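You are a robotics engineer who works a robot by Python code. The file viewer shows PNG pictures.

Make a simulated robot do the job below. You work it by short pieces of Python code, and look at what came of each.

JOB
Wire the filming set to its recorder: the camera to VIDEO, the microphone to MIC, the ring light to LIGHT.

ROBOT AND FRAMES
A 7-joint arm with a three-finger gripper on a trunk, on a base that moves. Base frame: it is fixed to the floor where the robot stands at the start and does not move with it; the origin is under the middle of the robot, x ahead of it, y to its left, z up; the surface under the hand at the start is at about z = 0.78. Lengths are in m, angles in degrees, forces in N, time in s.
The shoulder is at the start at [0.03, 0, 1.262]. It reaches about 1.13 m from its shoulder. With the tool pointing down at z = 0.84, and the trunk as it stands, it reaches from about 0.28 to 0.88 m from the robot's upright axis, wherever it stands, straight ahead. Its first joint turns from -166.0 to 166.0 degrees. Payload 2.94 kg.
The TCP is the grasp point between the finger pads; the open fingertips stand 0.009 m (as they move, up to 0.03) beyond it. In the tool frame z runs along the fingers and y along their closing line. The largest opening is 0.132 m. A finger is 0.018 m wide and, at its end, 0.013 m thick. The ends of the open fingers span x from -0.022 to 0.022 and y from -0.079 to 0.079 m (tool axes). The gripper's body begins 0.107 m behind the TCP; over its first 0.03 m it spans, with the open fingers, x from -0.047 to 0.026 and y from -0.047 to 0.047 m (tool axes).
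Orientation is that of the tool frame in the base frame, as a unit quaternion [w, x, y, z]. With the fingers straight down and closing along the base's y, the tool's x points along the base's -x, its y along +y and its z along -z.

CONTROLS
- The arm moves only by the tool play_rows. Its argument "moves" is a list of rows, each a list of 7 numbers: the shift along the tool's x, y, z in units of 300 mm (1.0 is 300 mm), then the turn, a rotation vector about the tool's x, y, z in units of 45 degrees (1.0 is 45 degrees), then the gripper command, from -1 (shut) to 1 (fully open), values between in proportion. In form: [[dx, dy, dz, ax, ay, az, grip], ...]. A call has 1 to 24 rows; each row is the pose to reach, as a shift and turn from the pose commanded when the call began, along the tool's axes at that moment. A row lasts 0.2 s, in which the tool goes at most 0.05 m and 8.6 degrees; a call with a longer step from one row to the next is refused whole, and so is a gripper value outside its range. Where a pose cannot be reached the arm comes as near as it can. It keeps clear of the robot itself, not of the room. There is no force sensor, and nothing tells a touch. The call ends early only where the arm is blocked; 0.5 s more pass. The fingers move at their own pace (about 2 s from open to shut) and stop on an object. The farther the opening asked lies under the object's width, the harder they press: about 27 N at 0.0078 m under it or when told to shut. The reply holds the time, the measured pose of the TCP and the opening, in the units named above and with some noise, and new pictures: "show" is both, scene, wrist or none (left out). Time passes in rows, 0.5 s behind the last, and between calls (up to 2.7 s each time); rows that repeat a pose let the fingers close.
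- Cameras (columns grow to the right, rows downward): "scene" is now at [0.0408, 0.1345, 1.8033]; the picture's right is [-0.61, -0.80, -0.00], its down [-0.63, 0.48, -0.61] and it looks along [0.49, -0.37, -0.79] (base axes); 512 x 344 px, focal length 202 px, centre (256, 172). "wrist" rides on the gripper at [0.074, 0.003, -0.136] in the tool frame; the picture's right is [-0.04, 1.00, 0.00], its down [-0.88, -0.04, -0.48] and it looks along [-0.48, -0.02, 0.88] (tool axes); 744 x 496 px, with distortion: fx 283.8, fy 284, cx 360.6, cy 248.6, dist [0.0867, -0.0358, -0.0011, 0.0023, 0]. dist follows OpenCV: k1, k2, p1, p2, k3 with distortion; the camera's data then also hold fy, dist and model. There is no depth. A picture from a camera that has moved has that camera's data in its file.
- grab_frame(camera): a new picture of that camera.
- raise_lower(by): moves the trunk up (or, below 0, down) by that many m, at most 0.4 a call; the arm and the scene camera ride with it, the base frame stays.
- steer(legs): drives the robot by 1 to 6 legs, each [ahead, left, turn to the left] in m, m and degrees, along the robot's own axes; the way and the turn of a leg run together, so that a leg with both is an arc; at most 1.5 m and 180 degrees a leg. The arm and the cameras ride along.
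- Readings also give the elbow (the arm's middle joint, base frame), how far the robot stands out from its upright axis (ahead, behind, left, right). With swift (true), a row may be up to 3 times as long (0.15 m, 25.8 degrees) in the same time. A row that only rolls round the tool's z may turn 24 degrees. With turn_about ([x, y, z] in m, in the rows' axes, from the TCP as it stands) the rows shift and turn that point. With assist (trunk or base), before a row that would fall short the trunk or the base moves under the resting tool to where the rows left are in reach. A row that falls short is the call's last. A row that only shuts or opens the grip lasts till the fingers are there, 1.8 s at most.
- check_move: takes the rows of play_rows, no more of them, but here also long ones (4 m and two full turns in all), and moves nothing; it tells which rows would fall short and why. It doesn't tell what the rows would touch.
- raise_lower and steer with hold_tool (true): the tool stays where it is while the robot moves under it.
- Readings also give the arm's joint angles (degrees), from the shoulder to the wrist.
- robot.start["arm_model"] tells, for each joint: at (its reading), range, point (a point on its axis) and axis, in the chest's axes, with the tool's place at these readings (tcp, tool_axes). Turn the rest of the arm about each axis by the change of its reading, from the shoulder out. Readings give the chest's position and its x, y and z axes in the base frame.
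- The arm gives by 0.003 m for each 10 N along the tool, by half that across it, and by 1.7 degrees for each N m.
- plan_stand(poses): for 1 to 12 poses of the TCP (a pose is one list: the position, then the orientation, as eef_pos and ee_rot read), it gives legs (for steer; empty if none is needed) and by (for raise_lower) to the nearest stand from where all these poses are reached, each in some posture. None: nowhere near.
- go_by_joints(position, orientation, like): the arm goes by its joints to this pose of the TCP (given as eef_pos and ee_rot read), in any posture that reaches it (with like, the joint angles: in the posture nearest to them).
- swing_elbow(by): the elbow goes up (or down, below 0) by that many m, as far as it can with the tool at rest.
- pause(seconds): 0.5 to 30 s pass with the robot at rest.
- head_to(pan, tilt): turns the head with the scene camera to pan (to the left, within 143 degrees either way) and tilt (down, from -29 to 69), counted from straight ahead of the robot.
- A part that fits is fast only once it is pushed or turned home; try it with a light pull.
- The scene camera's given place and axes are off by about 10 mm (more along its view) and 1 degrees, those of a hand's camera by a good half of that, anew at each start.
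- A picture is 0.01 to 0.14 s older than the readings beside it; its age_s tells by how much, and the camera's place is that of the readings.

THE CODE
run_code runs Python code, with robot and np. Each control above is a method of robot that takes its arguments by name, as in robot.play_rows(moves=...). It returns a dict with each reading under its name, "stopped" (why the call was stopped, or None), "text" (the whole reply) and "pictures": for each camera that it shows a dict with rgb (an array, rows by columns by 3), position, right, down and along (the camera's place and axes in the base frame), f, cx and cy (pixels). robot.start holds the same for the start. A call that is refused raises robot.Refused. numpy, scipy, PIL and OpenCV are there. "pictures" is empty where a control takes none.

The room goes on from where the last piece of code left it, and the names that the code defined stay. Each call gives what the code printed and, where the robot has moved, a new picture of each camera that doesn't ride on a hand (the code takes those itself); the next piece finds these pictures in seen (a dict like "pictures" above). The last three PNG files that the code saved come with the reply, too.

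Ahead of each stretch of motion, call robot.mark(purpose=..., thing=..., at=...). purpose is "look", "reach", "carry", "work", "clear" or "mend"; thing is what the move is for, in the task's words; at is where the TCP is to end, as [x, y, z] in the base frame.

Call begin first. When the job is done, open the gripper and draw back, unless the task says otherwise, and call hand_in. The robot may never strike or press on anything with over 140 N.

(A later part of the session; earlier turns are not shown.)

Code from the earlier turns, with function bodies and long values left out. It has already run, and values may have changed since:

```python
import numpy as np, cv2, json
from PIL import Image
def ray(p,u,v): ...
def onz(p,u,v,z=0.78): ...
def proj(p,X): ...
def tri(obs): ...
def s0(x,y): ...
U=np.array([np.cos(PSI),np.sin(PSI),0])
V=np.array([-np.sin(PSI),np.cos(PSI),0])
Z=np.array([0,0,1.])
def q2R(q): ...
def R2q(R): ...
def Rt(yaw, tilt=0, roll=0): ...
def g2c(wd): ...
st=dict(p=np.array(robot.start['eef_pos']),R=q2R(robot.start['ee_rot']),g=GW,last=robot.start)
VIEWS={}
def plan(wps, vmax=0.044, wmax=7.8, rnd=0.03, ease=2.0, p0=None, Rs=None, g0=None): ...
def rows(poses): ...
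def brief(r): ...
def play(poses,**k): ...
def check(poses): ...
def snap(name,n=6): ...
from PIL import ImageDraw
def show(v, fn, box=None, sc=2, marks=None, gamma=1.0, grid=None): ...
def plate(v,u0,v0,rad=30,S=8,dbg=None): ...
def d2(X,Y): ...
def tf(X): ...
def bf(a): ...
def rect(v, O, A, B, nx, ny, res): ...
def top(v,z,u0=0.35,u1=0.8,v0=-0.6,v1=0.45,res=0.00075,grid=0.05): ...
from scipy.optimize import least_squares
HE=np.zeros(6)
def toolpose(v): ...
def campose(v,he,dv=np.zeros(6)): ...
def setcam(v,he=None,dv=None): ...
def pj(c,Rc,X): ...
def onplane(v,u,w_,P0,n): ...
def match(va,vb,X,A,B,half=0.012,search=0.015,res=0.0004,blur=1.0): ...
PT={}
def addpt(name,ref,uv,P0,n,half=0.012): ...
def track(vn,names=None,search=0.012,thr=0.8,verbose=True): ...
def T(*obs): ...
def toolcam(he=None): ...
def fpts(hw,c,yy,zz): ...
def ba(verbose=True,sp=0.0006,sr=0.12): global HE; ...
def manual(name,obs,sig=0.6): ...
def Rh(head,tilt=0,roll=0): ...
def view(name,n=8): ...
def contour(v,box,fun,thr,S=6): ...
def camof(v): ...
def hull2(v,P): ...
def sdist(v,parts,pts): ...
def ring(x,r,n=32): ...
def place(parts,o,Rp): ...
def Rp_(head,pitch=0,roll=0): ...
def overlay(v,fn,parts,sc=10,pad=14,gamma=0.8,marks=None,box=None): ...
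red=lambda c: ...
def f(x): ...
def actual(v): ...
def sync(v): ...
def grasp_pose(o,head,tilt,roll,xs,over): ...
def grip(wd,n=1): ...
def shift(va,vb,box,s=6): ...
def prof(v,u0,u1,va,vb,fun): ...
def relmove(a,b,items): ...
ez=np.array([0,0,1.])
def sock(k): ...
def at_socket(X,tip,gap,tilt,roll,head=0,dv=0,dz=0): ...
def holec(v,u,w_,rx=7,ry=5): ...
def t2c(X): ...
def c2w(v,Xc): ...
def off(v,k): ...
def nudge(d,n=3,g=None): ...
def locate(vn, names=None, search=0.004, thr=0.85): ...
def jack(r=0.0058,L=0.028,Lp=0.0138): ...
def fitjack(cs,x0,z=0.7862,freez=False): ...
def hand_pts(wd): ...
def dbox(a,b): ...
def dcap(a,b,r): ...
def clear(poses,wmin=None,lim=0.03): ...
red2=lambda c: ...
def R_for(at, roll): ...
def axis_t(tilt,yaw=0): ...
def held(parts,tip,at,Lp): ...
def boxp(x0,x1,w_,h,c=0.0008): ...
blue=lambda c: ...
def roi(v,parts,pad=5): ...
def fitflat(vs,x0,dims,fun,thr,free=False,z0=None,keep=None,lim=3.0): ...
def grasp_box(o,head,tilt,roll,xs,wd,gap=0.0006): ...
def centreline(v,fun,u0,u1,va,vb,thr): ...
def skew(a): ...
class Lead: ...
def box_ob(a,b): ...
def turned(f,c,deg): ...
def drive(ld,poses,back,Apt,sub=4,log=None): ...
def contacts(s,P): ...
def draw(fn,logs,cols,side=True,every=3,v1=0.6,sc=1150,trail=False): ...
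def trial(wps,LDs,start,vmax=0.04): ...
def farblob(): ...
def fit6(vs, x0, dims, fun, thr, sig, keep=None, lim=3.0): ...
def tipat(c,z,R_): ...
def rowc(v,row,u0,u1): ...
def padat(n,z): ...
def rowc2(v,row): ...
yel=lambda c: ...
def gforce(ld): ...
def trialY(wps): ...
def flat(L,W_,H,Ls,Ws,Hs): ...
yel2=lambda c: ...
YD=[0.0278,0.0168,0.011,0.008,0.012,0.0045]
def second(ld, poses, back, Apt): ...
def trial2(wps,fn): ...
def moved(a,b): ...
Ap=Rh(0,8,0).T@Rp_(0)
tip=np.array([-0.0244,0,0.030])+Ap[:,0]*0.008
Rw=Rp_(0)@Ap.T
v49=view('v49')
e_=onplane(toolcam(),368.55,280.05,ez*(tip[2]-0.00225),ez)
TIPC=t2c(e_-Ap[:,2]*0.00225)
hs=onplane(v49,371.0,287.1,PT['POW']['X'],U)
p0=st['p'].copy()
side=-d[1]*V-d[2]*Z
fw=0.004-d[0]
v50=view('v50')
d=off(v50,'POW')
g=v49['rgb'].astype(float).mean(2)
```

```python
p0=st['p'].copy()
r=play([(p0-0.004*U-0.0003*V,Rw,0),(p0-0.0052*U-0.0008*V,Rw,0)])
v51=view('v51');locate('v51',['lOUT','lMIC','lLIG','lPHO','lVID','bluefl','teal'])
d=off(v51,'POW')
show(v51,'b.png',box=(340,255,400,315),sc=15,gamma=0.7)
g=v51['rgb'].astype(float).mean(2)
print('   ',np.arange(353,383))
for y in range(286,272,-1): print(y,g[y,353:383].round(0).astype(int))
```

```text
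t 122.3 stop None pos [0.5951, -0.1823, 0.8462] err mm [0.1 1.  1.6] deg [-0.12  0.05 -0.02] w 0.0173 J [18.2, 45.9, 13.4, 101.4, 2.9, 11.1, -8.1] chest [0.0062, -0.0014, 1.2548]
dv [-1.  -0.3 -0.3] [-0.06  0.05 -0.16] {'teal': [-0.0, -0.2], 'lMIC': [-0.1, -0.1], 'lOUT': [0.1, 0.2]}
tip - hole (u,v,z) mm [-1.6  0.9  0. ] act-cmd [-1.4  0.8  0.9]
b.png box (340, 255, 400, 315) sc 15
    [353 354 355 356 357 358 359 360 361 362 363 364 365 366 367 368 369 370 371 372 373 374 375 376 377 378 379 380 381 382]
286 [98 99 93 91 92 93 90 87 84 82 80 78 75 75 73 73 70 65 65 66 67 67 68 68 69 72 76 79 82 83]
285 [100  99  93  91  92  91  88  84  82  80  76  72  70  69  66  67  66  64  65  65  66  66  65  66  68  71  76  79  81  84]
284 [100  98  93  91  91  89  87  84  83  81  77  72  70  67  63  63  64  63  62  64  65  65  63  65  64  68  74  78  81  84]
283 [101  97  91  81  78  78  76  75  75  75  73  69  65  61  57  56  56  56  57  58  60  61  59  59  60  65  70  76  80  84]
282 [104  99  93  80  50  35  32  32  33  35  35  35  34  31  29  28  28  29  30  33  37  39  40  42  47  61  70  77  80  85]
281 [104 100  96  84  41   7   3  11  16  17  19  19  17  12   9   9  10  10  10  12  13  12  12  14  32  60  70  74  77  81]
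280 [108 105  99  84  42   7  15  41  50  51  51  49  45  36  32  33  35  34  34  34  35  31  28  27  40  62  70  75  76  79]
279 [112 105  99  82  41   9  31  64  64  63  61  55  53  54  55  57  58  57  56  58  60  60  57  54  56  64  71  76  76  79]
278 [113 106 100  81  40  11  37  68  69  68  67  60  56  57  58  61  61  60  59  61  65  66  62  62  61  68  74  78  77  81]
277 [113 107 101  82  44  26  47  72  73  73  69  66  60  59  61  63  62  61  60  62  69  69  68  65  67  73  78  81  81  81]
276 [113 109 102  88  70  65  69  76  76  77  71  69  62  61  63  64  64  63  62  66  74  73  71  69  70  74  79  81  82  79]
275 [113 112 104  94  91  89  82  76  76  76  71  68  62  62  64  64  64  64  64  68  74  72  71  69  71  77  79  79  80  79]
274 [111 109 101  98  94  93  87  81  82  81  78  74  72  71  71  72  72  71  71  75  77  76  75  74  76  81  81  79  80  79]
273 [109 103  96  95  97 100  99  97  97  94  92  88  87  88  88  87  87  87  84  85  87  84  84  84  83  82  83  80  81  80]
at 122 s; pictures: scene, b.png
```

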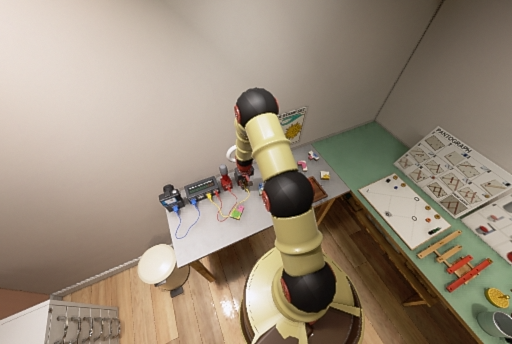

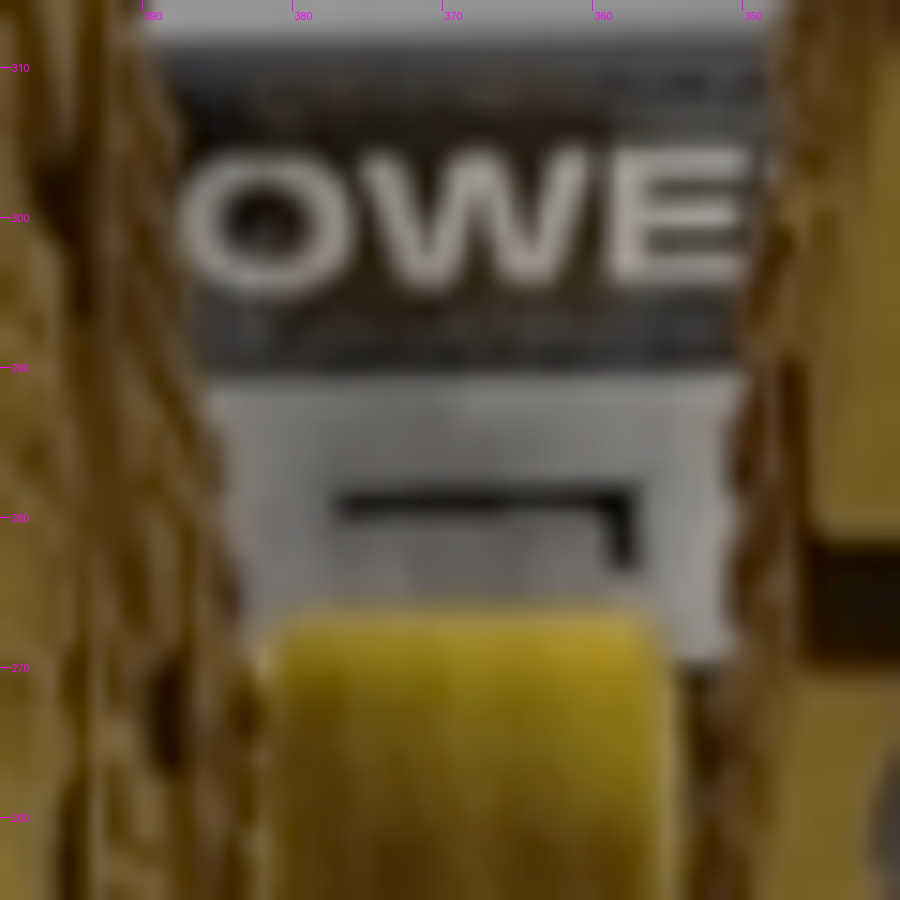

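```python
p0=st['p'].copy();sd=-0.0006*V
r=play([(p0+sd+0.0006*U,Rw,0),(p0+sd+0.003*U,Rw,0),(p0+sd+0.0056*U,Rw,0)])
v52=view('v52');locate('v52',['lOUT','lMIC','lLIG','lPHO','lVID','bluefl','teal'])
d=off(v52,'POW')
show(v52,'b.png',box=(340,255,400,315),sc=15,gamma=0.7)
g=v52['rgb'].astype(float).mean(2)
print('   ',np.arange(353,383))
for y in range(289,271,-1): print(y,g[y,353:383].round(0).astype(int))
```

```text
t 123.2 stop None pos [0.597, -0.1839, 0.8459] err mm [-3.4  1.2  1.3] deg [-0.1   0.28 -0.02] w 0.0173 J [18.3, 46.4, 13.2, 100.6, 2.7, 11.8, -7.9] chest [0.0069, 0.0002, 1.256]
dv [-0.8 -1.  -0.7] [-0.08  0.06 -0.21] {'teal': [0.0, -0.2], 'lMIC': [-0.1, -0.1], 'lOUT': [0.0, 0.2]}
tip - hole (u,v,z) mm [0.8 0.3 0. ] act-cmd [-4.4  0.8  1.1]
b.png box (340, 255, 400, 315) sc 15
    [353 354 355 356 357 358 359 360 361 362 363 364 365 366 367 368 369 370 371 372 373 374 375 376 377 378 379 380 381 382]
289 [24 24 21 21 20 20 24 29 30 29 27 24 18 18 19 17 14 13 15 14 15 13 11 10 11 10 11 14 16 18]
288 [19 18 16 20 21 20 22 25 26 24 22 22 20 18 20 19 15 12 13 13 13 12 10  9 10 10 11 13 13 15]
287 [34 33 28 30 32 31 30 30 30 25 25 26 24 21 24 26 20 13 13 15 15 13 13 12 12 14 13 14 14 15]
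286 [82 80 72 71 71 68 65 62 59 53 51 48 47 47 50 51 44 35 34 36 37 36 36 33 32 33 36 36 37 38]
285 [98 97 90 89 91 90 87 86 83 81 78 75 74 74 75 76 72 67 66 67 69 69 67 67 65 67 72 73 74 75]
284 [101  99  93  92  91  90  87  85  82  81  79  73  73  72  71  71  70  66  66  66  67  67  65  67  63  67  72  74  76  77]
283 [103  99  93  91  90  87  83  80  79  77  74  68  68  67  67  67  65  64  63  63  63  65  62  64  61  67  72  75  80  81]
282 [103  99  93  93  92  88  82  79  77  75  72  67  66  66  66  65  64  63  64  64  64  65  64  65  63  68  75  79  84  87]
281 [101  97  92  91  90  86  80  78  75  72  71  69  67  66  65  65  64  63  64  66  65  66  67  67  64  69  75  78  83  87]
280 [96 92 89 88 84 76 73 72 71 69 66 61 59 58 58 59 58 59 59 59 59 61 62 63 61 64 68 72 76 80]
279 [96 91 89 88 78 54 47 52 53 50 44 40 36 36 38 38 39 40 40 40 40 40 39 41 42 49 59 69 76 80]
278 [96 91 89 87 73 32 27 44 44 43 40 39 36 36 37 37 37 37 37 38 39 38 36 36 38 48 62 73 79 83]
277 [95 90 89 85 69 27 32 57 57 56 54 53 53 54 54 54 54 54 54 56 56 55 54 54 54 57 65 74 78 79]
276 [96 92 89 83 65 25 34 60 62 62 57 56 55 56 56 56 56 56 57 59 60 58 57 56 56 57 61 71 76 75]
275 [98 97 93 85 65 26 36 63 66 66 60 57 56 56 57 57 57 56 58 60 64 60 59 57 56 53 57 69 75 76]
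274 [98 97 93 89 72 49 55 73 75 74 71 67 65 64 63 64 64 64 66 70 72 70 68 67 65 63 66 72 76 76]
273 [101  97  93  90  88  89  90  90  90  89  86  82  81  80  80  80  80  81  81  83  83  82  80  80  79  74  76  78  85  81]
272 [101  96  89  84  84  90  88  86  86  85  82  78  76  77  78  78  79  78  75  75  76  75  73  73  70  65  68  70  83  85]
at 123 s; pictures: scene, b.png
```

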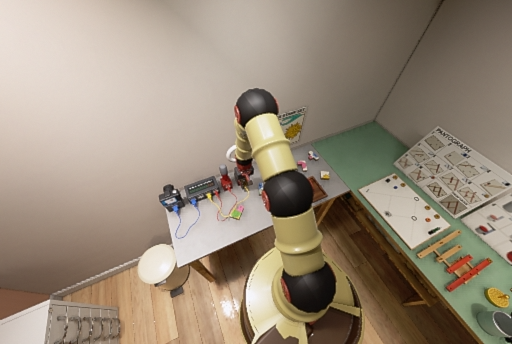

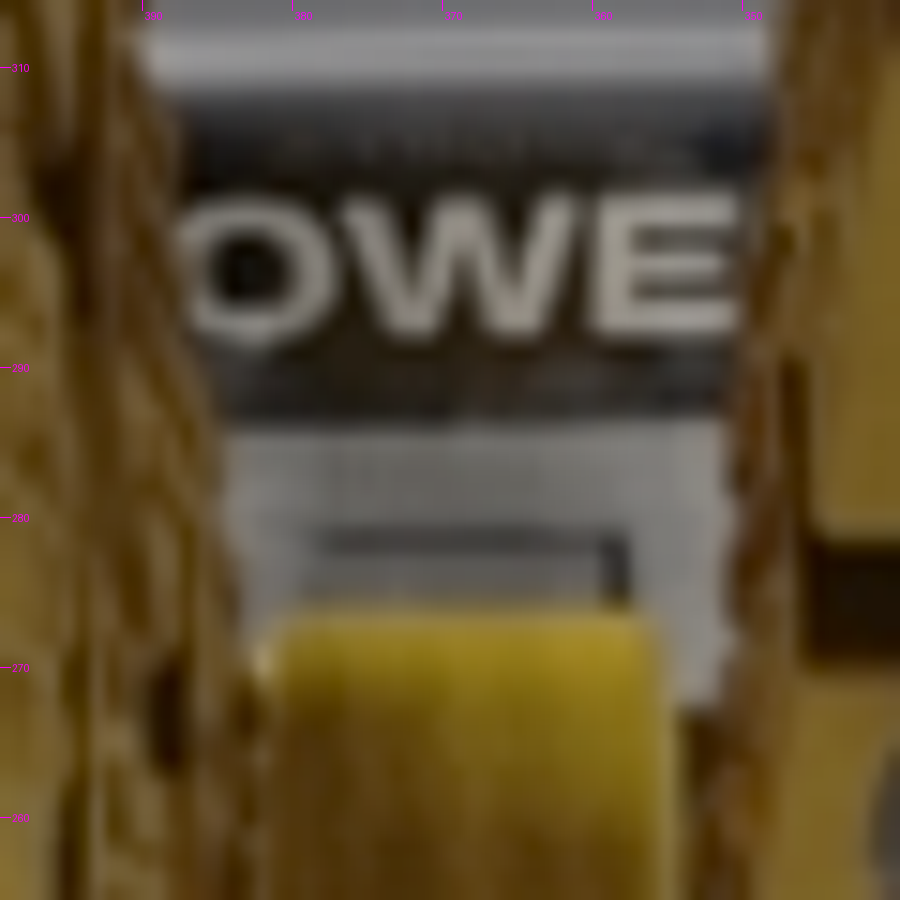

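```python
p0=st['p'].copy();sd=-0.0003*V
r=play([(p0+sd+0.003*U,Rw,0),(p0+sd+0.0065*U,Rw,0)])
v53=view('v53');locate('v53',['lOUT','lMIC','lLIG','lPHO','lVID','bluefl','teal'])
d=off(v53,'POW')
show(v53,'b.png',box=(340,255,400,315),sc=15,gamma=0.7)
g=v53['rgb'].astype(float).mean(2)
print(np.arange(268,292));print(g[268:292,360:376].mean(1).round(0).astype(int))
```

```text
t 124.1 stop None pos [0.6027, -0.1841, 0.8462] err mm [-3.9  2.7  1.6] deg [-0.19  0.4  -0.14] w 0.0173 J [18.1, 46.9, 12.8, 99.6, 2.1, 12.7, -7.1] chest [0.0037, 0.0005, 1.2569]
dv [-1.7 -0.9 -0.4] [-0.03  0.05 -0.19] {'teal': [0.0, -0.2], 'lMIC': [-0.1, -0.0], 'lOUT': [-0.0, 0.1]}
tip - hole (u,v,z) mm [5.7 0.4 0.1] act-cmd [-6.   1.2  1.2]
b.png box (340, 255, 400, 315) sc 15
[268 269 270 271 272 273 274 275 276 277 278 279 280 281 282 283 284 285 286 287 288 289 290 291]
[43 47 53 58 62 64 50 50 52 53 54 56 51 19  6  8  8  7 13 31 43 47 49 49]
at 124 s; pictures: scene, b.png
```

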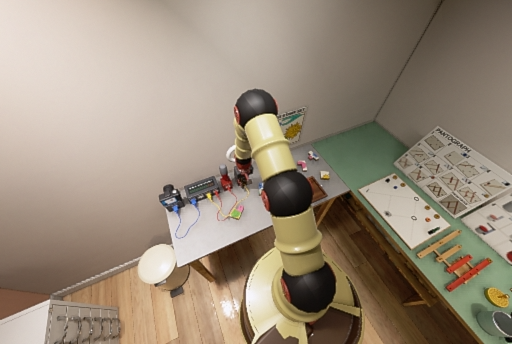

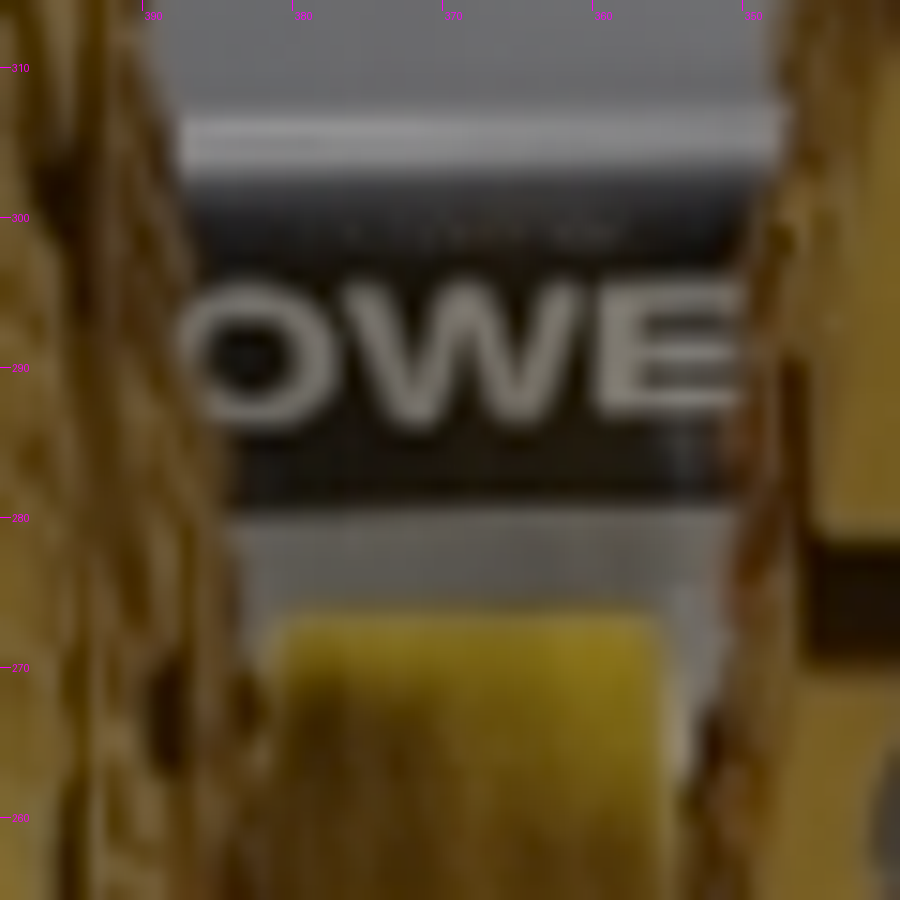

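```python
p0=st['p'].copy();sd=0.0004*V
r=play([(p0+sd*0.5+0.003*U,Rw,0),(p0+sd+0.0058*U,Rw,0)])
v54=view('v54');locate('v54',['lOUT','lMIC','lLIG','lPHO','lVID','bluefl','teal'])
d=off(v54,'POW')
show(v54,'b.png',box=(340,255,400,315),sc=15,gamma=0.7)
g=v54['rgb'].astype(float).mean(2)
print(np.arange(268,292));print(g[268:292,360:376].mean(1).round(0).astype(int))
print(v54['rgb'][268:292,360:376,2].mean(1).round(0).astype(int))
print(v53['rgb'][268:292,360:376,2].mean(1).round(0).astype(int))
```

```text
t 124.9 stop None pos [0.6029, -0.1845, 0.846] err mm [-9.5  3.3  1.4] deg [0.32 0.93 0.01] w 0.0173 J [18.2, 47.5, 12.6, 98.7, 2.7, 14.0, -7.7] chest [0.0032, -0.0004, 1.257]
dv [-0.4 -0.6 -0.5] [-0.11  0.06 -0.15] {'teal': [-0.0, -0.1], 'lMIC': [-0.2, -0.1], 'lOUT': [0.1, 0.2]}
tip - hole (u,v,z) mm [ 7.4  0.4 -0.5] act-cmd [-9.8  0.7  0.9]
b.png box (340, 255, 400, 315) sc 15
[268 269 270 271 272 273 274 275 276 277 278 279 280 281 282 283 284 285 286 287 288 289 290 291]
[34 37 40 43 44 43 38 35 35 38 37 19  6  6  6  6  9 21 33 38 40 41 40 41]
[ 4  4  6  7  9 15 21 25 30 33 31 14  2  3  3  2  4 15 27 31 33 33 33 34]
[ 4  5  7  9 14 26 28 39 47 48 48 50 45 14  2  4  4  3  8 25 36 40 43 42]
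at 125 s; pictures: scene, b.png
```

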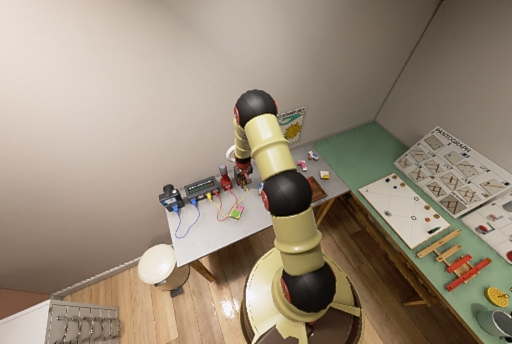

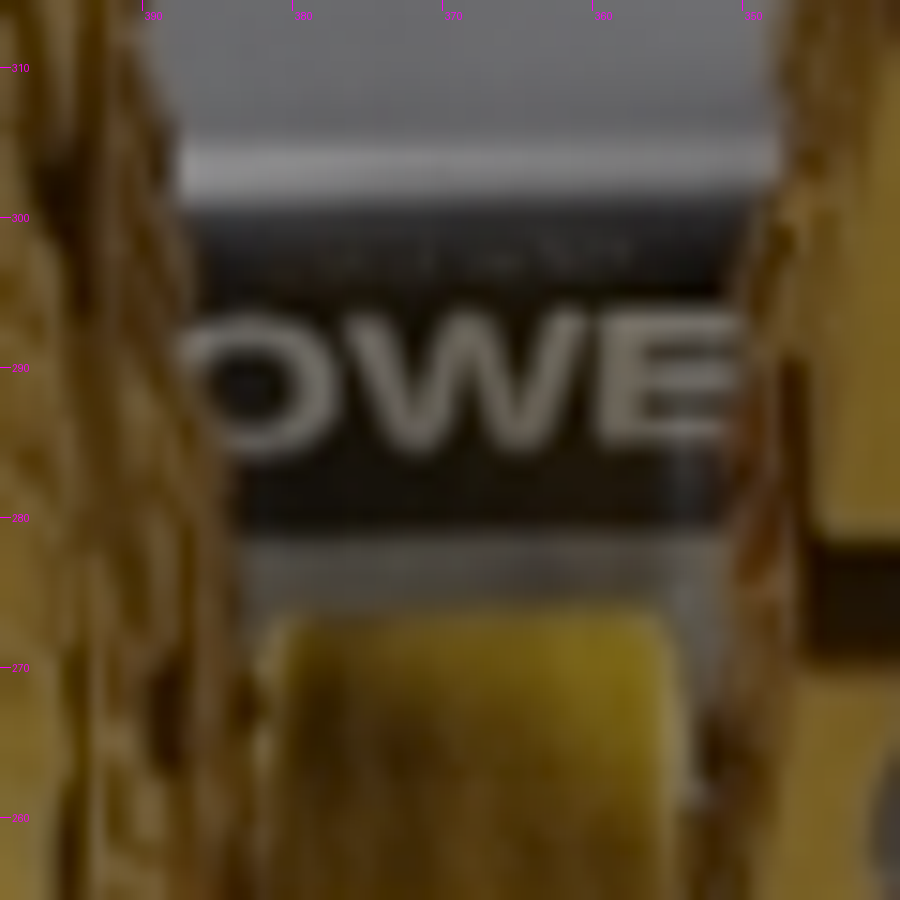

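```python
print(YD)
for k in list(VIEWS)[-18:]:
    v=VIEWS[k];print(k,tf(v['tp'][0]).round(4),(tf(v['dv'][:3])*1e3).round(1) if 'dv' in v else None)
```

```text
[0.0278, 0.0168, 0.011, 0.008, 0.012, 0.0045]
v37 [0.6308 0.2511 0.8452] [-0.4 -0.   0.1]
v38 [0.6307 0.2506 0.8447] [-0.6  0.5  0.1]
v39 [0.3857 0.3441 0.8397] [0. 0. 0.]
v40 [0.3855 0.3454 0.8113] [0. 0. 0.]
v41 [0.3855 0.3442 0.81  ] [0. 0. 0.]
v42 [0.6144 0.1633 0.8454] [ 0.1 -0.3 -0.6]
v43 [0.6243 0.1628 0.8437] [-0.4 -0.   0.4]
v44 [0.6312 0.1636 0.8443] [-0.4 -0.3 -0.1]
v45 [0.6305 0.1634 0.8447] [ 0.  -0.2 -0.8]
v46 [ 0.4001 -0.0101  0.8434] [ 0.3  0.3 -0.3]
v47 [ 0.4011 -0.0122  0.8116] [ 0.2  0.1 -0.1]
v48 [ 0.4014 -0.0111  0.8119] [0. 0. 0.]
v49 [ 0.614  -0.0458  0.845 ] [-1.1 -0.4  0. ]
v50 [ 0.623  -0.0441  0.8459] [-2.3  0.2 -0.3]
v51 [ 0.6206 -0.0436  0.8458] [-1.  -0.3 -0.3]
v52 [ 0.623  -0.0435  0.8463] [-0.8 -1.  -0.7]
v53 [ 0.6288 -0.0435  0.8462] [-1.7 -0.9 -0.4]
v54 [ 0.6295 -0.0439  0.846 ] [-0.4 -0.6 -0.5]
at 125 s; pictures: none, as the robot has not moved
```

```python
def tile(vs,fn,box=(340,250,400,305),sc=8,gam=0.6):
    ims=[]
    for k in vs:
        a=VIEWS[k]['rgb'][box[1]:box[3],box[0]:box[2]].astype(float);a=(255*np.clip(a/200.,0,1)**gam).astype(np.uint8)
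        im=Image.fromarray(a).resize(((box[2]-box[0])*sc,(box[3]-box[1])*sc),Image.BICUBIC).rotate(180);ImageDraw.Draw(im).text((5,5),k,fill=(255,0,255));ims.append(np.array(im))
    n=3;rowsI=[np.hstack(ims[i:i+n]+[np.zeros_like(ims[0])]*(n-len(ims[i:i+n]))) for i in range(0,len(ims),n)]
    Image.fromarray(np.vstack(rowsI)).save(fn)
tile(['v42','v43','v44','v49','v52','v54'],'a.png')
for k in ['v42','v43','v44','v45','v49','v50','v52','v53','v54']:
    a=VIEWS[k]['rgb'][266:300,362:374].astype(float).mean(1)
    print(k,'gray',a.mean(1).round(0).astype(int));print(k,'yel ',(a[:,0]-a[:,2]).round(0).astype(int))
print(np.arange(266,300))
print(tf(PT['LIG']['X']),tf(PT['POW']['X']),tf(PT['OUT']['X']),tf(PT['MIC']['X']))
show(v54,'b.png',box=(310,190,440,320),sc=7,gamma=0.55)
show(VIEWS['v44'],'c.png',box=(310,190,440,320),sc=7,gamma=0.55)
```

```text
v42 gray [ 42  45  49  51  55  60  65  68  70  72  76  78  65  59  62  62  60  58  58  78 103 106  83  35  12  15  18  20  48  93 103 101 101 100]
v42 yel  [ 69  74  78  82  87  93  98 102 104 104  95  72  41  19  10   8   7   8   8   9   9   8   7   5   4   4   4   5   6   8  10  10  10  10]
v43 gray [34 37 41 43 46 50 54 56 57 58 59 52 37 31 31 30 29 23 19 31 35 37 39 40 35 22 23 27 27 28 38 47 42 46]
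v43 yel  [59 63 67 71 75 80 84 86 87 85 76 56 32 15  7  5  5  5  5  7  8  9 10  9  8  7  7  7  9 11 14 16 18 19]
v44 gray [24 25 26 26 28 32 36 38 40 41 42 36 24 20 23 26 10  6  7  6 11 28 34 30 36 42 29 22 33 37 24  9  6  6]
v44 yel  [43 44 45 47 49 54 58 60 62 61 56 43 27 16 13 13 12 10 10 11 13 16 18 18 18 17 15 14 15 15 13 10  8  8]
v45 gray [24 24 27 28 30 34 38 40 42 43 44 37 23 19 22 25 12  6  6  6  7 16 32 30 30 37 27 19 24 35 33 16  6  5]
v45 yel  [42 44 46 49 52 57 61 63 65 64 58 44 27 16 13 12 11 10  9 10 11 14 16 17 16 15 14 12 13 14 14 11  8  7]
v49 gray [ 56  57  62  68  78  88  99 109  87  76  77  76  73  72  91 115 116 108  71  26   8  13  14  20  54 100 117 114 114 118 119 110  54  23]
v49 yel  [ 86  90  97 106 117 126 124 101  60  25  10   6   6   5   6   6   6   5   4   3   2   2   2   3   4   6   7   8   8   9   8   7   4   2]
v50 gray [48 51 55 60 68 75 81 85 70 62 61 57 54 45 31 60 73 72 73 73 77 77 32 21 25 22 18 18 40 74 82 83 80 74]
v50 yel  [ 76  81  87  95 104 109 105  84  49  21   9   6   5   5   5   4   5   5   6   6   6   5   5   5   7  10  12  15  16  17  17  15  14  14]
v52 gray [47 49 54 59 66 73 78 82 67 59 57 54 38 40 60 66 67 67 71 73 44 21 18 19 17 13 27 60 69 73 74 73 71 65]
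v52 yel  [ 74  78  84  92 100 106 102  80  47  20   8   5   4   4   5   5   6   6   6   6   6   7   9  11  12  14  14  15  15  15  15  14  13  13]
v53 gray [37 39 42 47 52 57 61 63 50 49 52 52 53 55 52 20  6  8  8  7 15 38 51 54 56 53 50 50 44 30 12  7 13 20]
v53 yel  [61 64 68 74 79 83 80 64 39 18  9  8 10 10 10  9  8  8  8  8 10 11 12 13 13 13 13 12 11  9  8  7  6  6]
v54 gray [28 30 33 37 40 43 44 44 38 34 35 38 37 19  6  6  6  6  9 25 40 45 45 44 41 40 35 26 10  7 11 16 18 21]
v54 yel  [47 50 54 59 62 65 62 50 32 17 11 10 10  9  8  7  7  7  9 10 12 14 14 14 13 13 12 10  9  7  6  5  4  2]
[266 267 268 269 270 271 272 273 274 275 276 277 278 279 280 281 282 283 284 285 286 287 288 289 290 291 292 293 294 295 296 297 298 299]
[0.6566 0.1627 0.8189] [ 0.6572 -0.0454  0.8191] [0.6568 0.0447 0.8192] [0.6569 0.1187 0.8189]
b.png box (310, 190, 440, 320) sc 7
c.png box (310, 190, 440, 320) sc 7
at 125 s; pictures: a.png, b.png, c.png
```

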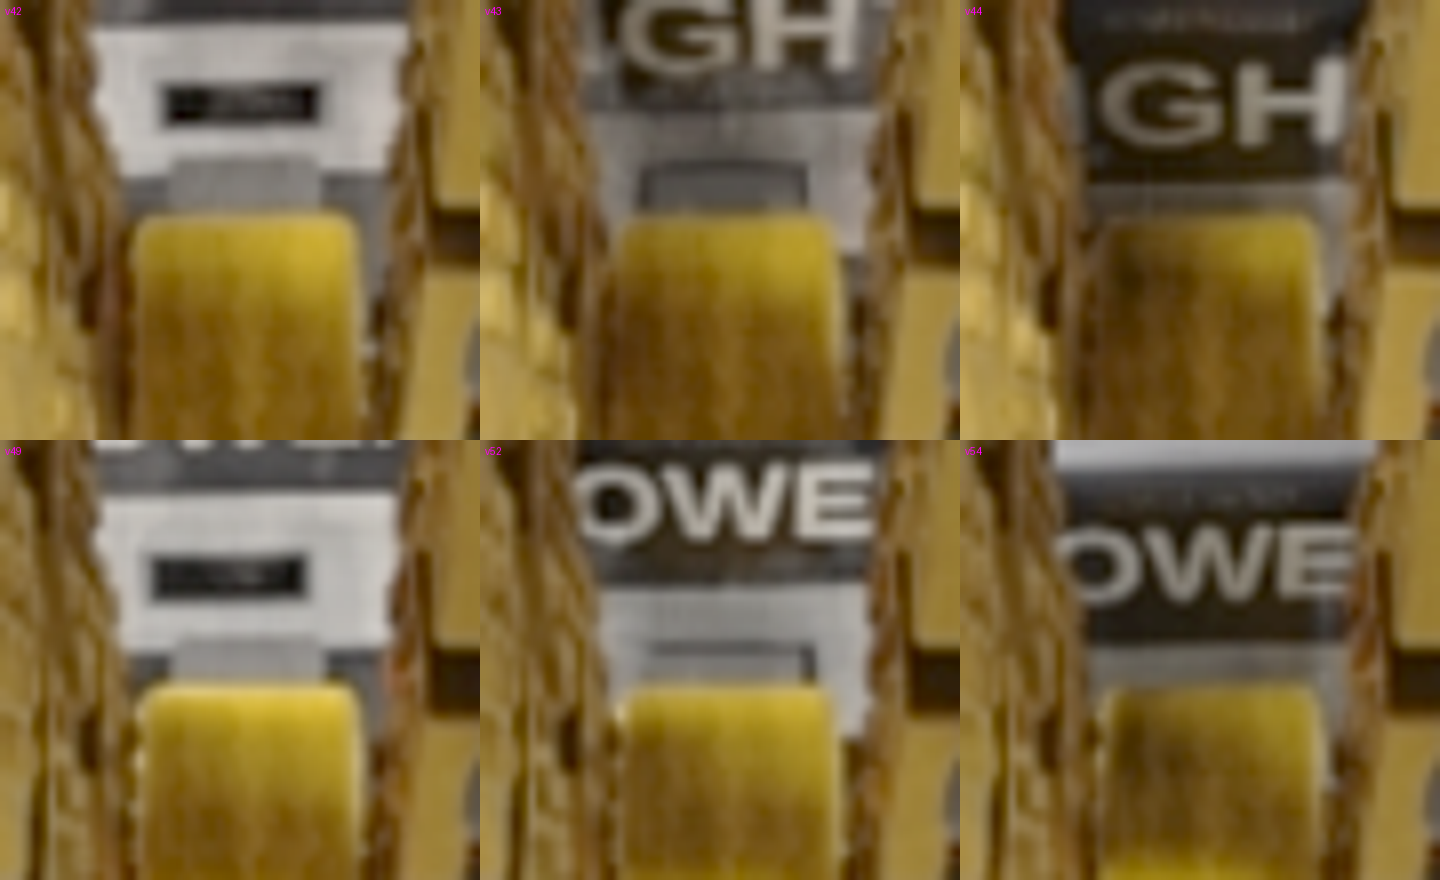

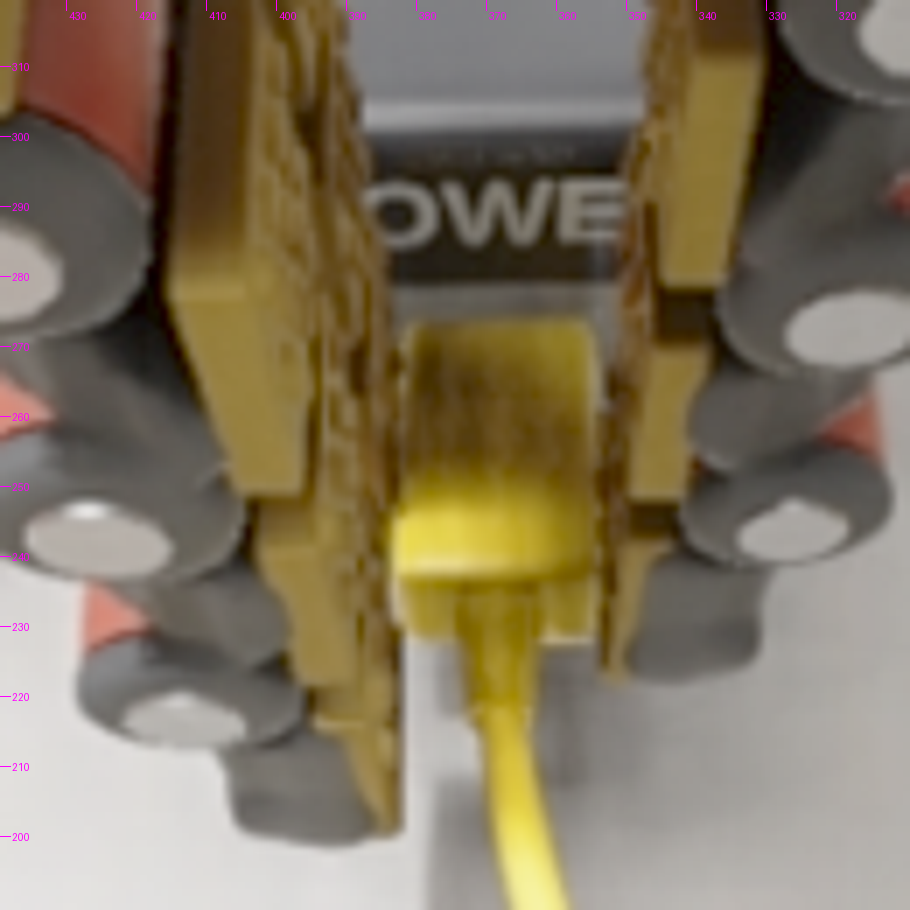

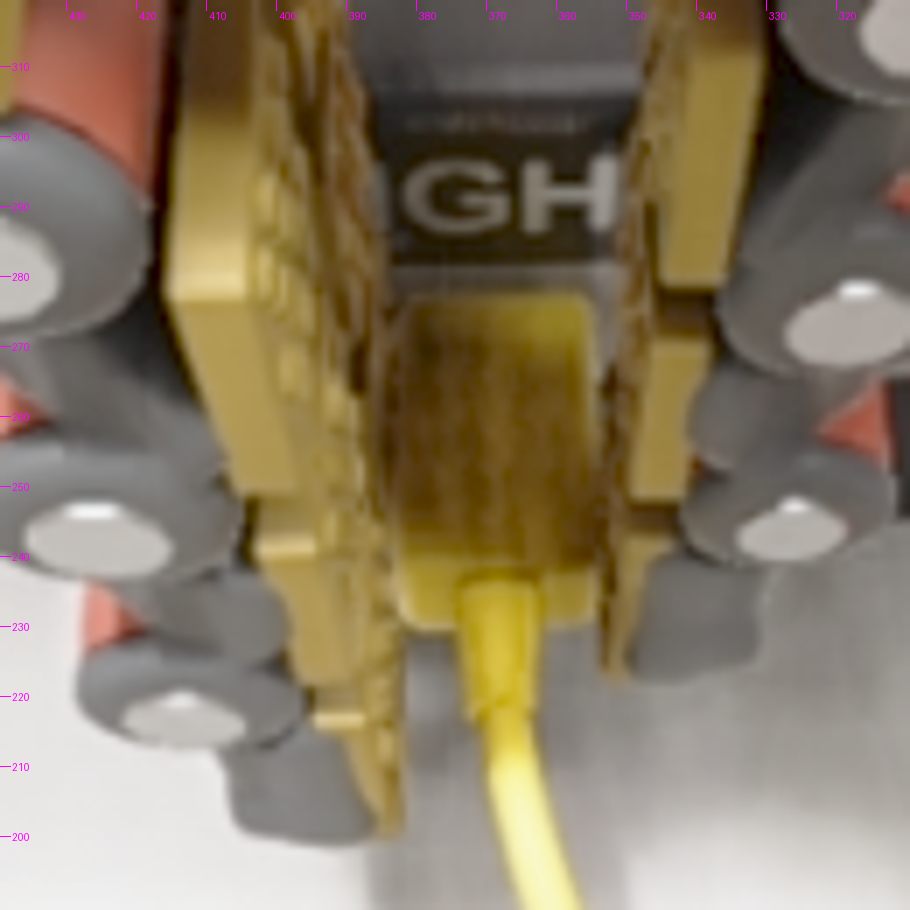

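```python
for k in ['v42','v43','v44','v45','v49','v50','v52','v53','v54']:
    v=VIEWS[k];p_,R_=actual(v);Rt=np.array([U,V,Z])@R_
    print(k,tf(p_).round(4),'tilt',np.degrees(np.arctan2(Rt[0,2],-Rt[2,2])).round(2),'roll',np.degrees(np.arcsin(Rt[2,1])).round(2),'yaw',np.degrees(np.arcsin(-Rt[0,1])).round(2))
def gap(k,key,plate,plug,h=0.0055):
    v=VIEWS[k];X=PT[key]['X']
    a=onplane(v,368,plate,X,U);b=onplane(v,368,plug,X+h*Z,Z)
    print(k,'plate top z',(tf(a-X)*1e3).round(2),'plug top edge',(tf(b-X)*1e3).round(2))
gap('v44','LIG',281.65,277.6);gap('v45','LIG',281.75,277.6);gap('v43','LIG',290.5,277.7);gap('v42','LIG',301,277.8)
gap('v49','POW',297.65,273.8);gap('v50','POW',287.65,273.8);gap('v52','POW',286.1,273.85);gap('v53','POW',280.7,273.7);gap('v54','POW',278.85,273.8)
```

```text
v42 [0.6145 0.163  0.8448] tilt 3.09 roll -0.25 yaw -0.03
v43 [0.6239 0.1628 0.8441] tilt 2.68 roll -0.27 yaw 0.09
v44 [0.6308 0.1633 0.8442] tilt 2.26 roll -0.46 yaw 0.11
v45 [0.6305 0.1632 0.8439] tilt 3.02 roll -0.34 yaw 0.04
v49 [ 0.6129 -0.0462  0.8451] tilt 8.04 roll -0.34 yaw -0.23
v50 [ 0.6208 -0.0439  0.8457] tilt 7.84 roll -0.32 yaw -0.52
v52 [ 0.6222 -0.0445  0.8456] tilt 7.76 roll -0.26 yaw -0.31
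v53 [ 0.6271 -0.0444  0.8458] tilt 7.65 roll -0.37 yaw -0.37
v54 [ 0.6291 -0.0445  0.8455] tilt 7.06 roll -0.1 yaw -0.26
v44 plate top z [-0.   -0.24  9.37] plug top edge [-0.13 -0.19  5.5 ]
v45 plate top z [ 0.   -0.28  9.31] plug top edge [-0.21 -0.23  5.5 ]
v43 plate top z [ 0.   -0.73  9.41] plug top edge [-6.77 -0.57  5.5 ]
v42 plate top z [-0.   -0.78  9.35] plug top edge [-15.3   -0.47   5.5 ]
v49 plate top z [-0.   -1.98  9.33] plug top edge [-16.93  -1.61   5.5 ]
v50 plate top z [-0.    0.38  8.81] plug top edge [-8.62  0.63  5.5 ]
v52 plate top z [-0.   -0.09  8.8 ] plug top edge [-7.25  0.11  5.5 ]
v53 plate top z [0.   0.05 9.25] plug top edge [-2.41  0.15  5.5 ]
v54 plate top z [0.   0.1  8.95] plug top edge [-1.09  0.18  5.5 ]
at 125 s; pictures: none, as the robot has not moved
```

```python
p0=st['p'].copy()
r=play([(p0+0.0022*U,Rw,0)])
v55=view('v55');locate('v55',['lOUT','lMIC','lLIG','lPHO','lVID','bluefl','teal'])
d=off(v55,'POW')
def prof(k):
    a=VIEWS[k]['rgb'][268:292,362:374].astype(float).mean(1)
    print('        ',np.arange(268,292));print(k,'gray',a.mean(1).round(0).astype(int));print(k,'yel ',(a[:,0]-a[:,2]).round(0).astype(int))
    p_,R_=actual(VIEWS[k]);Rt=np.array([U,V,Z])@R_
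    print(k,tf(p_).round(4),'tilt',np.degrees(np.arctan2(Rt[0,2],-Rt[2,2])).round(2))
prof('v54');prof('v55')
print('label',shift(v54,v55,(356,281,380,297)),'plug',shift(v54,v55,(354,222,384,250)))
tile(['v53','v54','v55'],'a.png')
```

```text
t 125.3 stop None pos [0.6031, -0.1846, 0.846] err mm [-11.4   3.7   1.4] deg [ 0.24  1.16 -0.11] w 0.0173 J [18.2, 47.7, 12.5, 98.4, 2.6, 14.5, -7.7] chest [0.001, -0.0012, 1.2552]
dv [-0.5  0.4 -0.6] [-0.04  0.02 -0.09] {'teal': [0.1, -0.1], 'lMIC': [-0.1, -0.1], 'lOUT': [0.1, 0.1]}
tip - hole (u,v,z) mm [ 7.4  0.5 -0.7] act-cmd [-11.9   0.7   0.9]
         [268 269 270 271 272 273 274 275 276 277 278 279 280 281 282 283 284 285 286 287 288 289 290 291]
v54 gray [33 37 40 43 44 44 38 34 35 38 37 19  6  6  6  6  9 25 40 45 45 44 41 40]
v54 yel  [54 59 62 65 62 50 32 17 11 10 10  9  8  7  7  7  9 10 12 14 14 14 13 13]
v54 [ 0.6291 -0.0445  0.8455] tilt 7.06
         [268 269 270 271 272 273 274 275 276 277 278 279 280 281 282 283 284 285 286 287 288 289 290 291]
v55 gray [30 32 35 37 37 36 33 31 32 35 36 20  6  6  6  6  8 21 36 42 43 42 39 38]
v55 yel  [49 52 55 56 53 43 27 14  9  9  9  8  7  6  6  7  8 10 13 14 14 14 13 13]
v55 [ 0.6292 -0.0445  0.8455] tilt 6.85
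label (array([0.  , 0.17]), 1.0) plug (array([0., 0.]), 1.0)
at 125 s; pictures: scene, a.png
```

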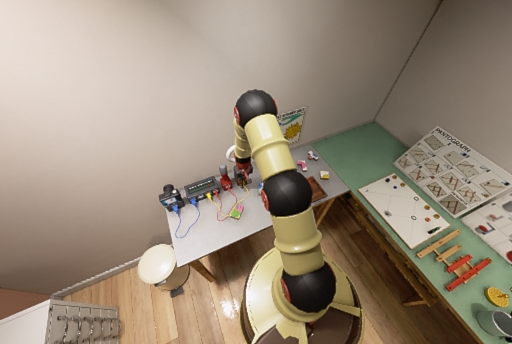

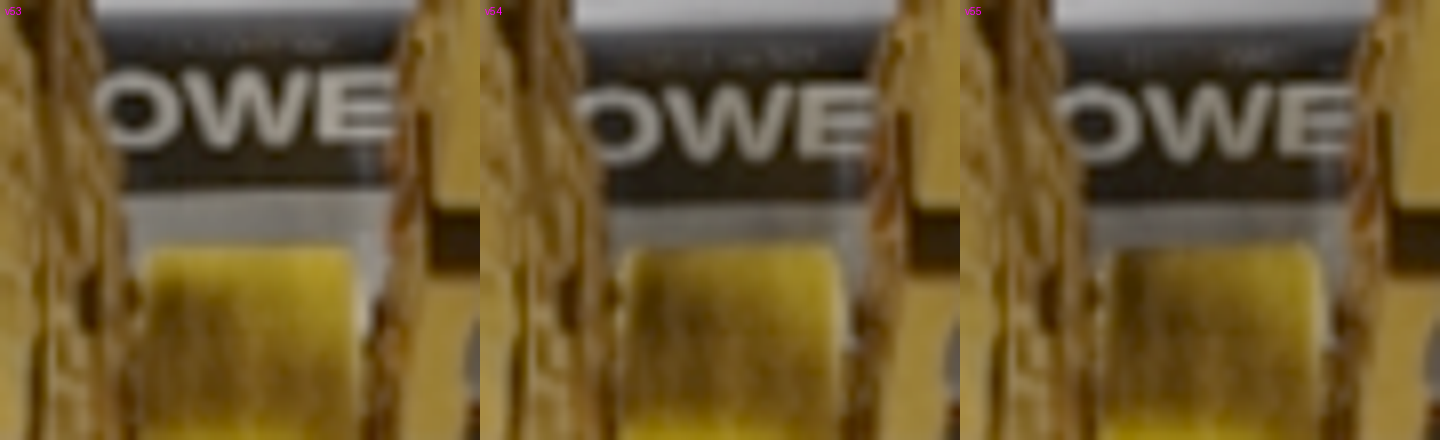

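```python
p0=st['p'].copy()
r=play([(p0+a*U,Rw,0) for a in (-0.004,-0.0085,-0.0122,-0.0136)])
v56=view('v56');locate('v56',['lOUT','lMIC','lLIG','lPHO','lVID','bluefl','teal'])
d=off(v56,'POW')
prof('v55');prof('v56')
print('label',shift(v55,v56,(356,281,380,297)),'plug',shift(v55,v56,(354,222,384,250)))
tile(['v54','v55','v56'],'a.png')
```

```text
t 126.3 stop None pos [0.6034, -0.1848, 0.8438] err mm [ 2.1  0.4 -0.8] deg [ 0.09 -0.09 -0.  ] w 0.0173 J [18.4, 46.5, 13.3, 100.0, 4.2, 12.0, -9.5] chest [0.0076, -0.0017, 1.2562]
dv [-0.8 -0.4  0.5] [-0.07  0.06 -0.14] {'teal': [-0.1, -0.1], 'lMIC': [-0.2, -0.1], 'lOUT': [0.2, 0.3]}
tip - hole (u,v,z) mm [ 7.1  0.3 -0.6] act-cmd [0.8 0.5 0.2]
         [268 269 270 271 272 273 274 275 276 277 278 279 280 281 282 283 284 285 286 287 288 289 290 291]
v55 gray [30 32 35 37 37 36 33 31 32 35 36 20  6  6  6  6  8 21 36 42 43 42 39 38]
v55 yel  [49 52 55 56 53 43 27 14  9  9  9  8  7  6  6  7  8 10 13 14 14 14 13 13]
v55 [ 0.6292 -0.0445  0.8455] tilt 6.85
         [268 269 270 271 272 273 274 275 276 277 278 279 280 281 282 283 284 285 286 287 288 289 290 291]
v56 gray [39 44 51 56 60 62 51 44 46 49 51 38 15  7  8  8  7 13 36 51 54 54 52 48]
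v56 yel  [65 72 79 84 83 70 46 23 11  9 10 10  9  8  7  7  7  8 10 12 13 13 12 12]
v56 [ 0.6283 -0.0447  0.8448] tilt 8.05
label (array([0.  , 0.67]), 0.99) plug (array([ 0.  , -0.83]), 0.96)
at 126 s; pictures: scene, a.png
```

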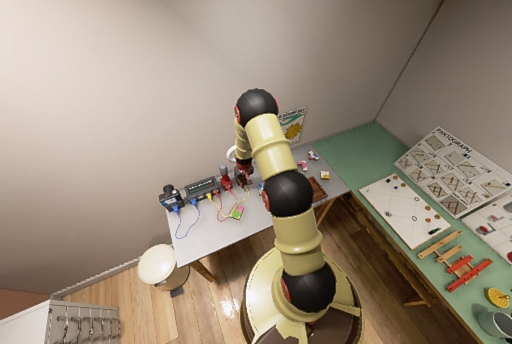

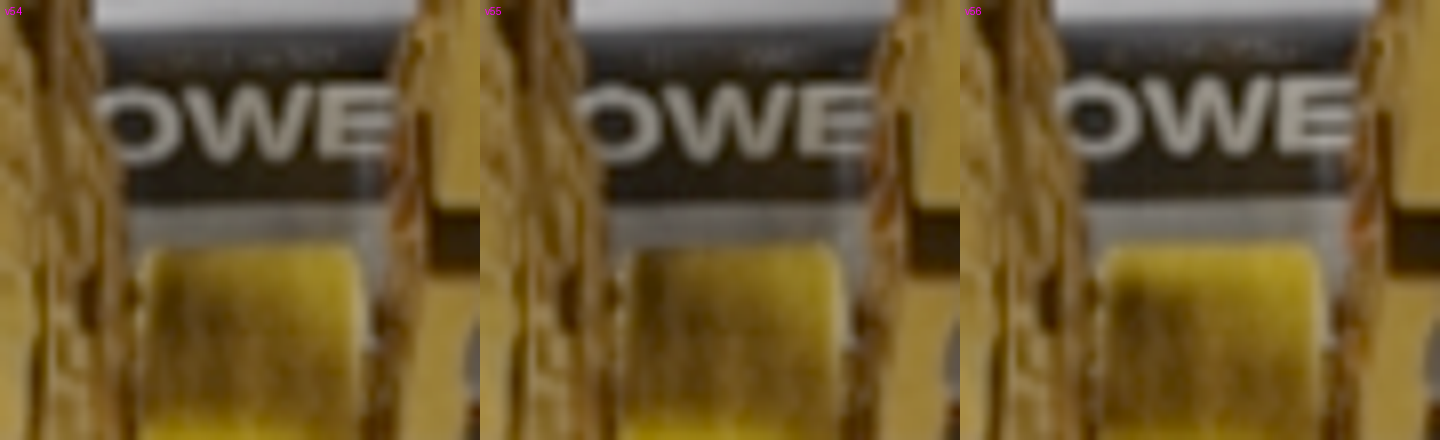

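```python
print(tf(PT['po1']['X']),tf(PT['po2']['X']))
v=VIEWS['v50'];X=PT['POW']['X']
print('px/mm u',(proj(v,X+0.001*U)-proj(v,X))[0],'z',(proj(v,X+0.001*Z)-proj(v,X))[0],'v',(proj(v,X+0.001*V)-proj(v,X))[0])
print(toolcam()['position'])
show(v,'a.png',sc=2,gamma=0.7)
```

```text
[ 0.7879 -0.2899  0.9136] [ 0.785  -0.3109  0.9514]
px/mm u [0.0377 1.1372] z [0.0188 1.0349] v [ 1.5266 -0.0345]
[ 0.0729 -0.0016 -0.1234]
a.png box (0, 0, 744, 496) sc 2
at 126 s; pictures: a.png
```

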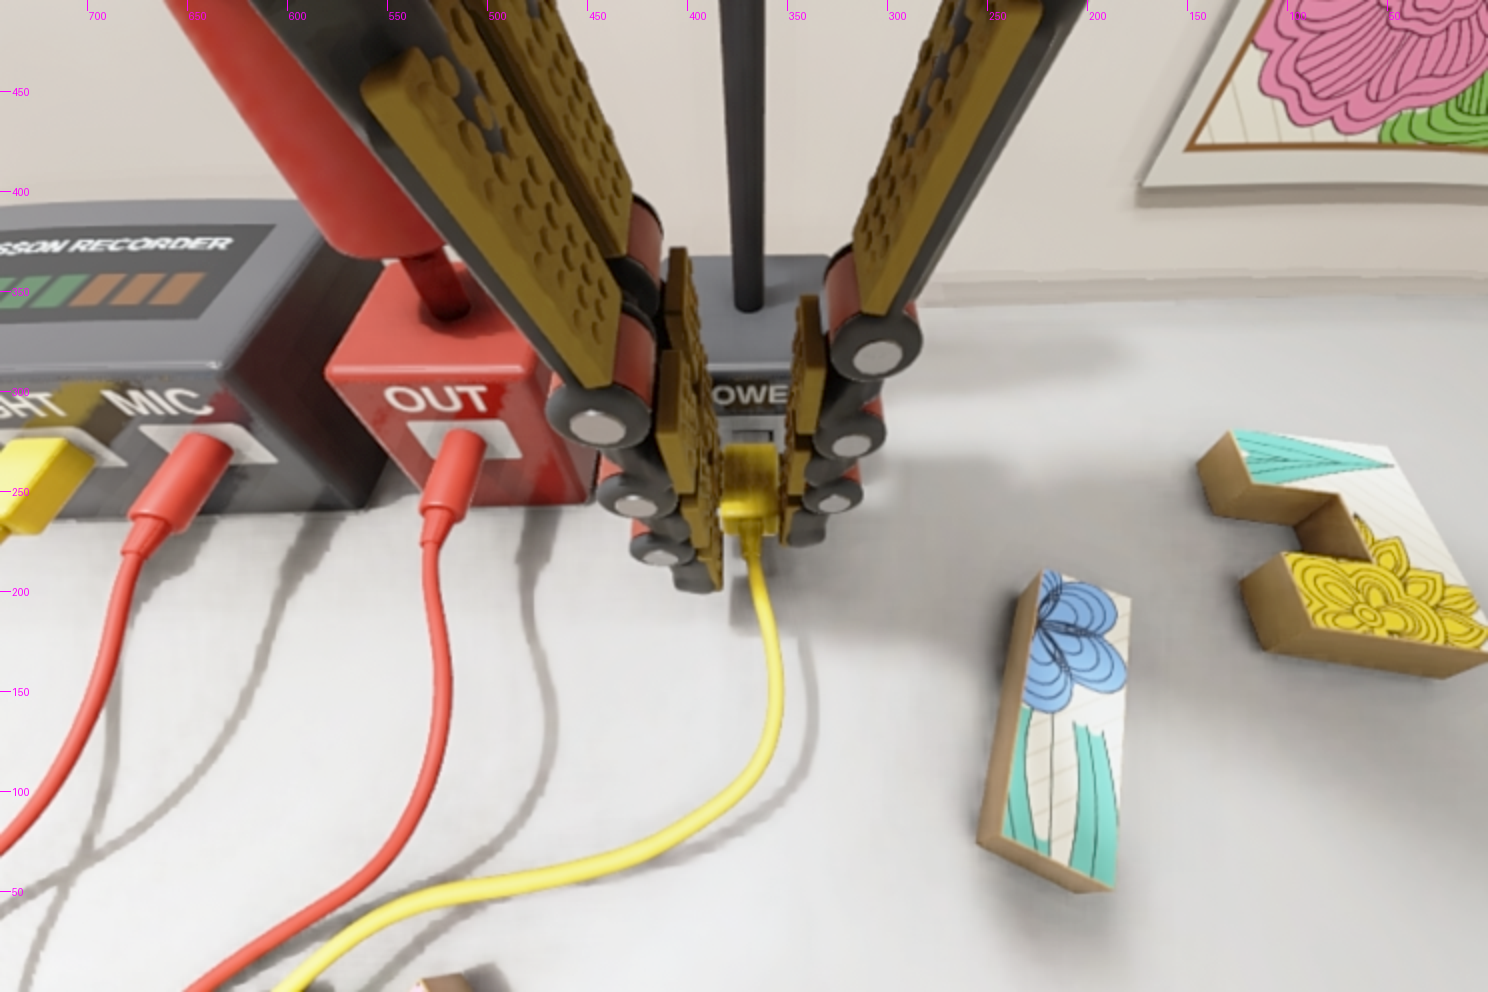

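```python
va=VIEWS['v50']
D2=lambda X,Y:(743.5-X/2,495.5-Y/2)
pat=[((410,400),'u',0.657),((465,400),'u',0.657),((130,403),'u',0.657),((185,403),'u',0.657),((45,405),'u',0.657),((750,396),'u',0.657),
((50,247),'z',0.86),((130,245),'z',0.86),((200,243),'z',0.86),((60,292),'z',0.86),((150,290),'z',0.86),
((1075,620),'z',0.8),((1085,665),'z',0.8),((1055,690),'z',0.8),((1088,745),'z',0.8),((1030,815),'z',0.8),((1090,850),'z',0.8),((1270,455),'z',0.8),((1350,465),'z',0.8),((1340,600),'z',0.8),((1400,600),'z',0.8),((1440,625),'z',0.8),
((1290,80),'u',0.787),((1350,105),'u',0.787),((1420,125),'u',0.787),((1420,50),'u',0.787),((1195,145),'u',0.787),((1320,30),'u',0.787)]
def patchmatch(va,vb,px,kind,val,hw=9):
    n=U if kind=='u' else Z;X0=n*val
    c=onplane(va,px[0],px[1],X0,n)
    S=6;xs=np.arange(-hw*S,hw*S+1)/S;ys=np.arange(-int(hw*0.75)*S,int(hw*0.75)*S+1)/S
    def warp(pad):
        xx,yy=np.meshgrid(np.r_[xs[0]-np.arange(pad*S,0,-1)/S,xs,xs[-1]+np.arange(1,pad*S+1)/S]+px[0],np.r_[ys[0]-np.arange(pad*S,0,-1)/S,ys,ys[-1]+np.arange(1,pad*S+1)/S]+px[1])
        return xx.astype(np.float32),yy.astype(np.float32)
    q=np.array([(px[0]+a,px[1]+b) for a in (-hw,0,hw) for b in (-hw,0,hw)])
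    qb=proj(vb,np.array([onplane(va,a,b,X0,n) for a,b in q]))
    H,_=cv2.findHomography(q,qb)
    xx,yy=warp(0);A=cv2.remap(va['rgb'].astype(np.float32),xx,yy,cv2.INTER_CUBIC)
    xx,yy=warp(3);w=cv2.perspectiveTransform(np.stack([xx,yy],-1),H);B=cv2.remap(vb['rgb'].astype(np.float32),w[...,0].copy(),w[...,1].copy(),cv2.INTER_CUBIC)
    m=cv2.matchTemplate(B,A,cv2.TM_CCOEFF_NORMED);j,i=np.unravel_index(np.argmax(m),m.shape)
    if min(i,j)==0 or max(i,j)==m.shape[0]-1: return None
    pk=lambda a,b,c_:0.5*(a-c_)/(a-2*b+c_)
    dx=(i+pk(*m[j,i-1:i+2]))/S-3;dy=(j+pk(*m[j-1:j+2,i]))/S-3
    o=cv2.perspectiveTransform(np.array([[[px[0]+dx,px[1]+dy]]]),H)[0,0]
    return c,o,m.max()
for kb in ['v49','v51','v52','v53','v54','v55','v56']:
    vb=VIEWS[kb];R=[patchmatch(va,vb,D2(*a),k_,val) for a,k_,val in pat];R=[a for a in R if a and a[2]>0.9]
    X=np.array([a[0] for a in R]);o=np.array([a[1] for a in R])
    s=least_squares(lambda dv:((pj(*campose(vb,HE,dv),X)-o)/0.1).ravel(),vb['dv'],x_scale=0.001,loss='soft_l1')
    w=dict(vb);setcam(w,dv=s.x)
    print(kb,len(R),'rms px',(0.1*np.sqrt(np.mean(s.fun**2))).round(2),'tip rel. to rim contact',(tf(c2w(w,TIPC)-c2w(va,TIPC))*1e3).round(2))
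```

```text
v49 27 rms px 0.39 tip rel. to rim contact [-8.41 -2.39 -0.48]
v51 28 rms px 0.35 tip rel. to rim contact [-1.4  -0.02  0.  ]
v52 27 rms px 0.17 tip rel. to rim contact [ 1.21 -0.62  0.  ]
v53 28 rms px 0.41 tip rel. to rim contact [ 5.9  -0.6  -0.06]
v54 28 rms px 0.39 tip rel. to rim contact [ 7.44 -0.53 -0.33]
v55 28 rms px 0.46 tip rel. to rim contact [ 7.55 -0.49 -0.57]
v56 28 rms px 0.38 tip rel. to rim contact [ 7.44 -0.46 -0.67]
at 126 s; pictures: none, as the robot has not moved
```

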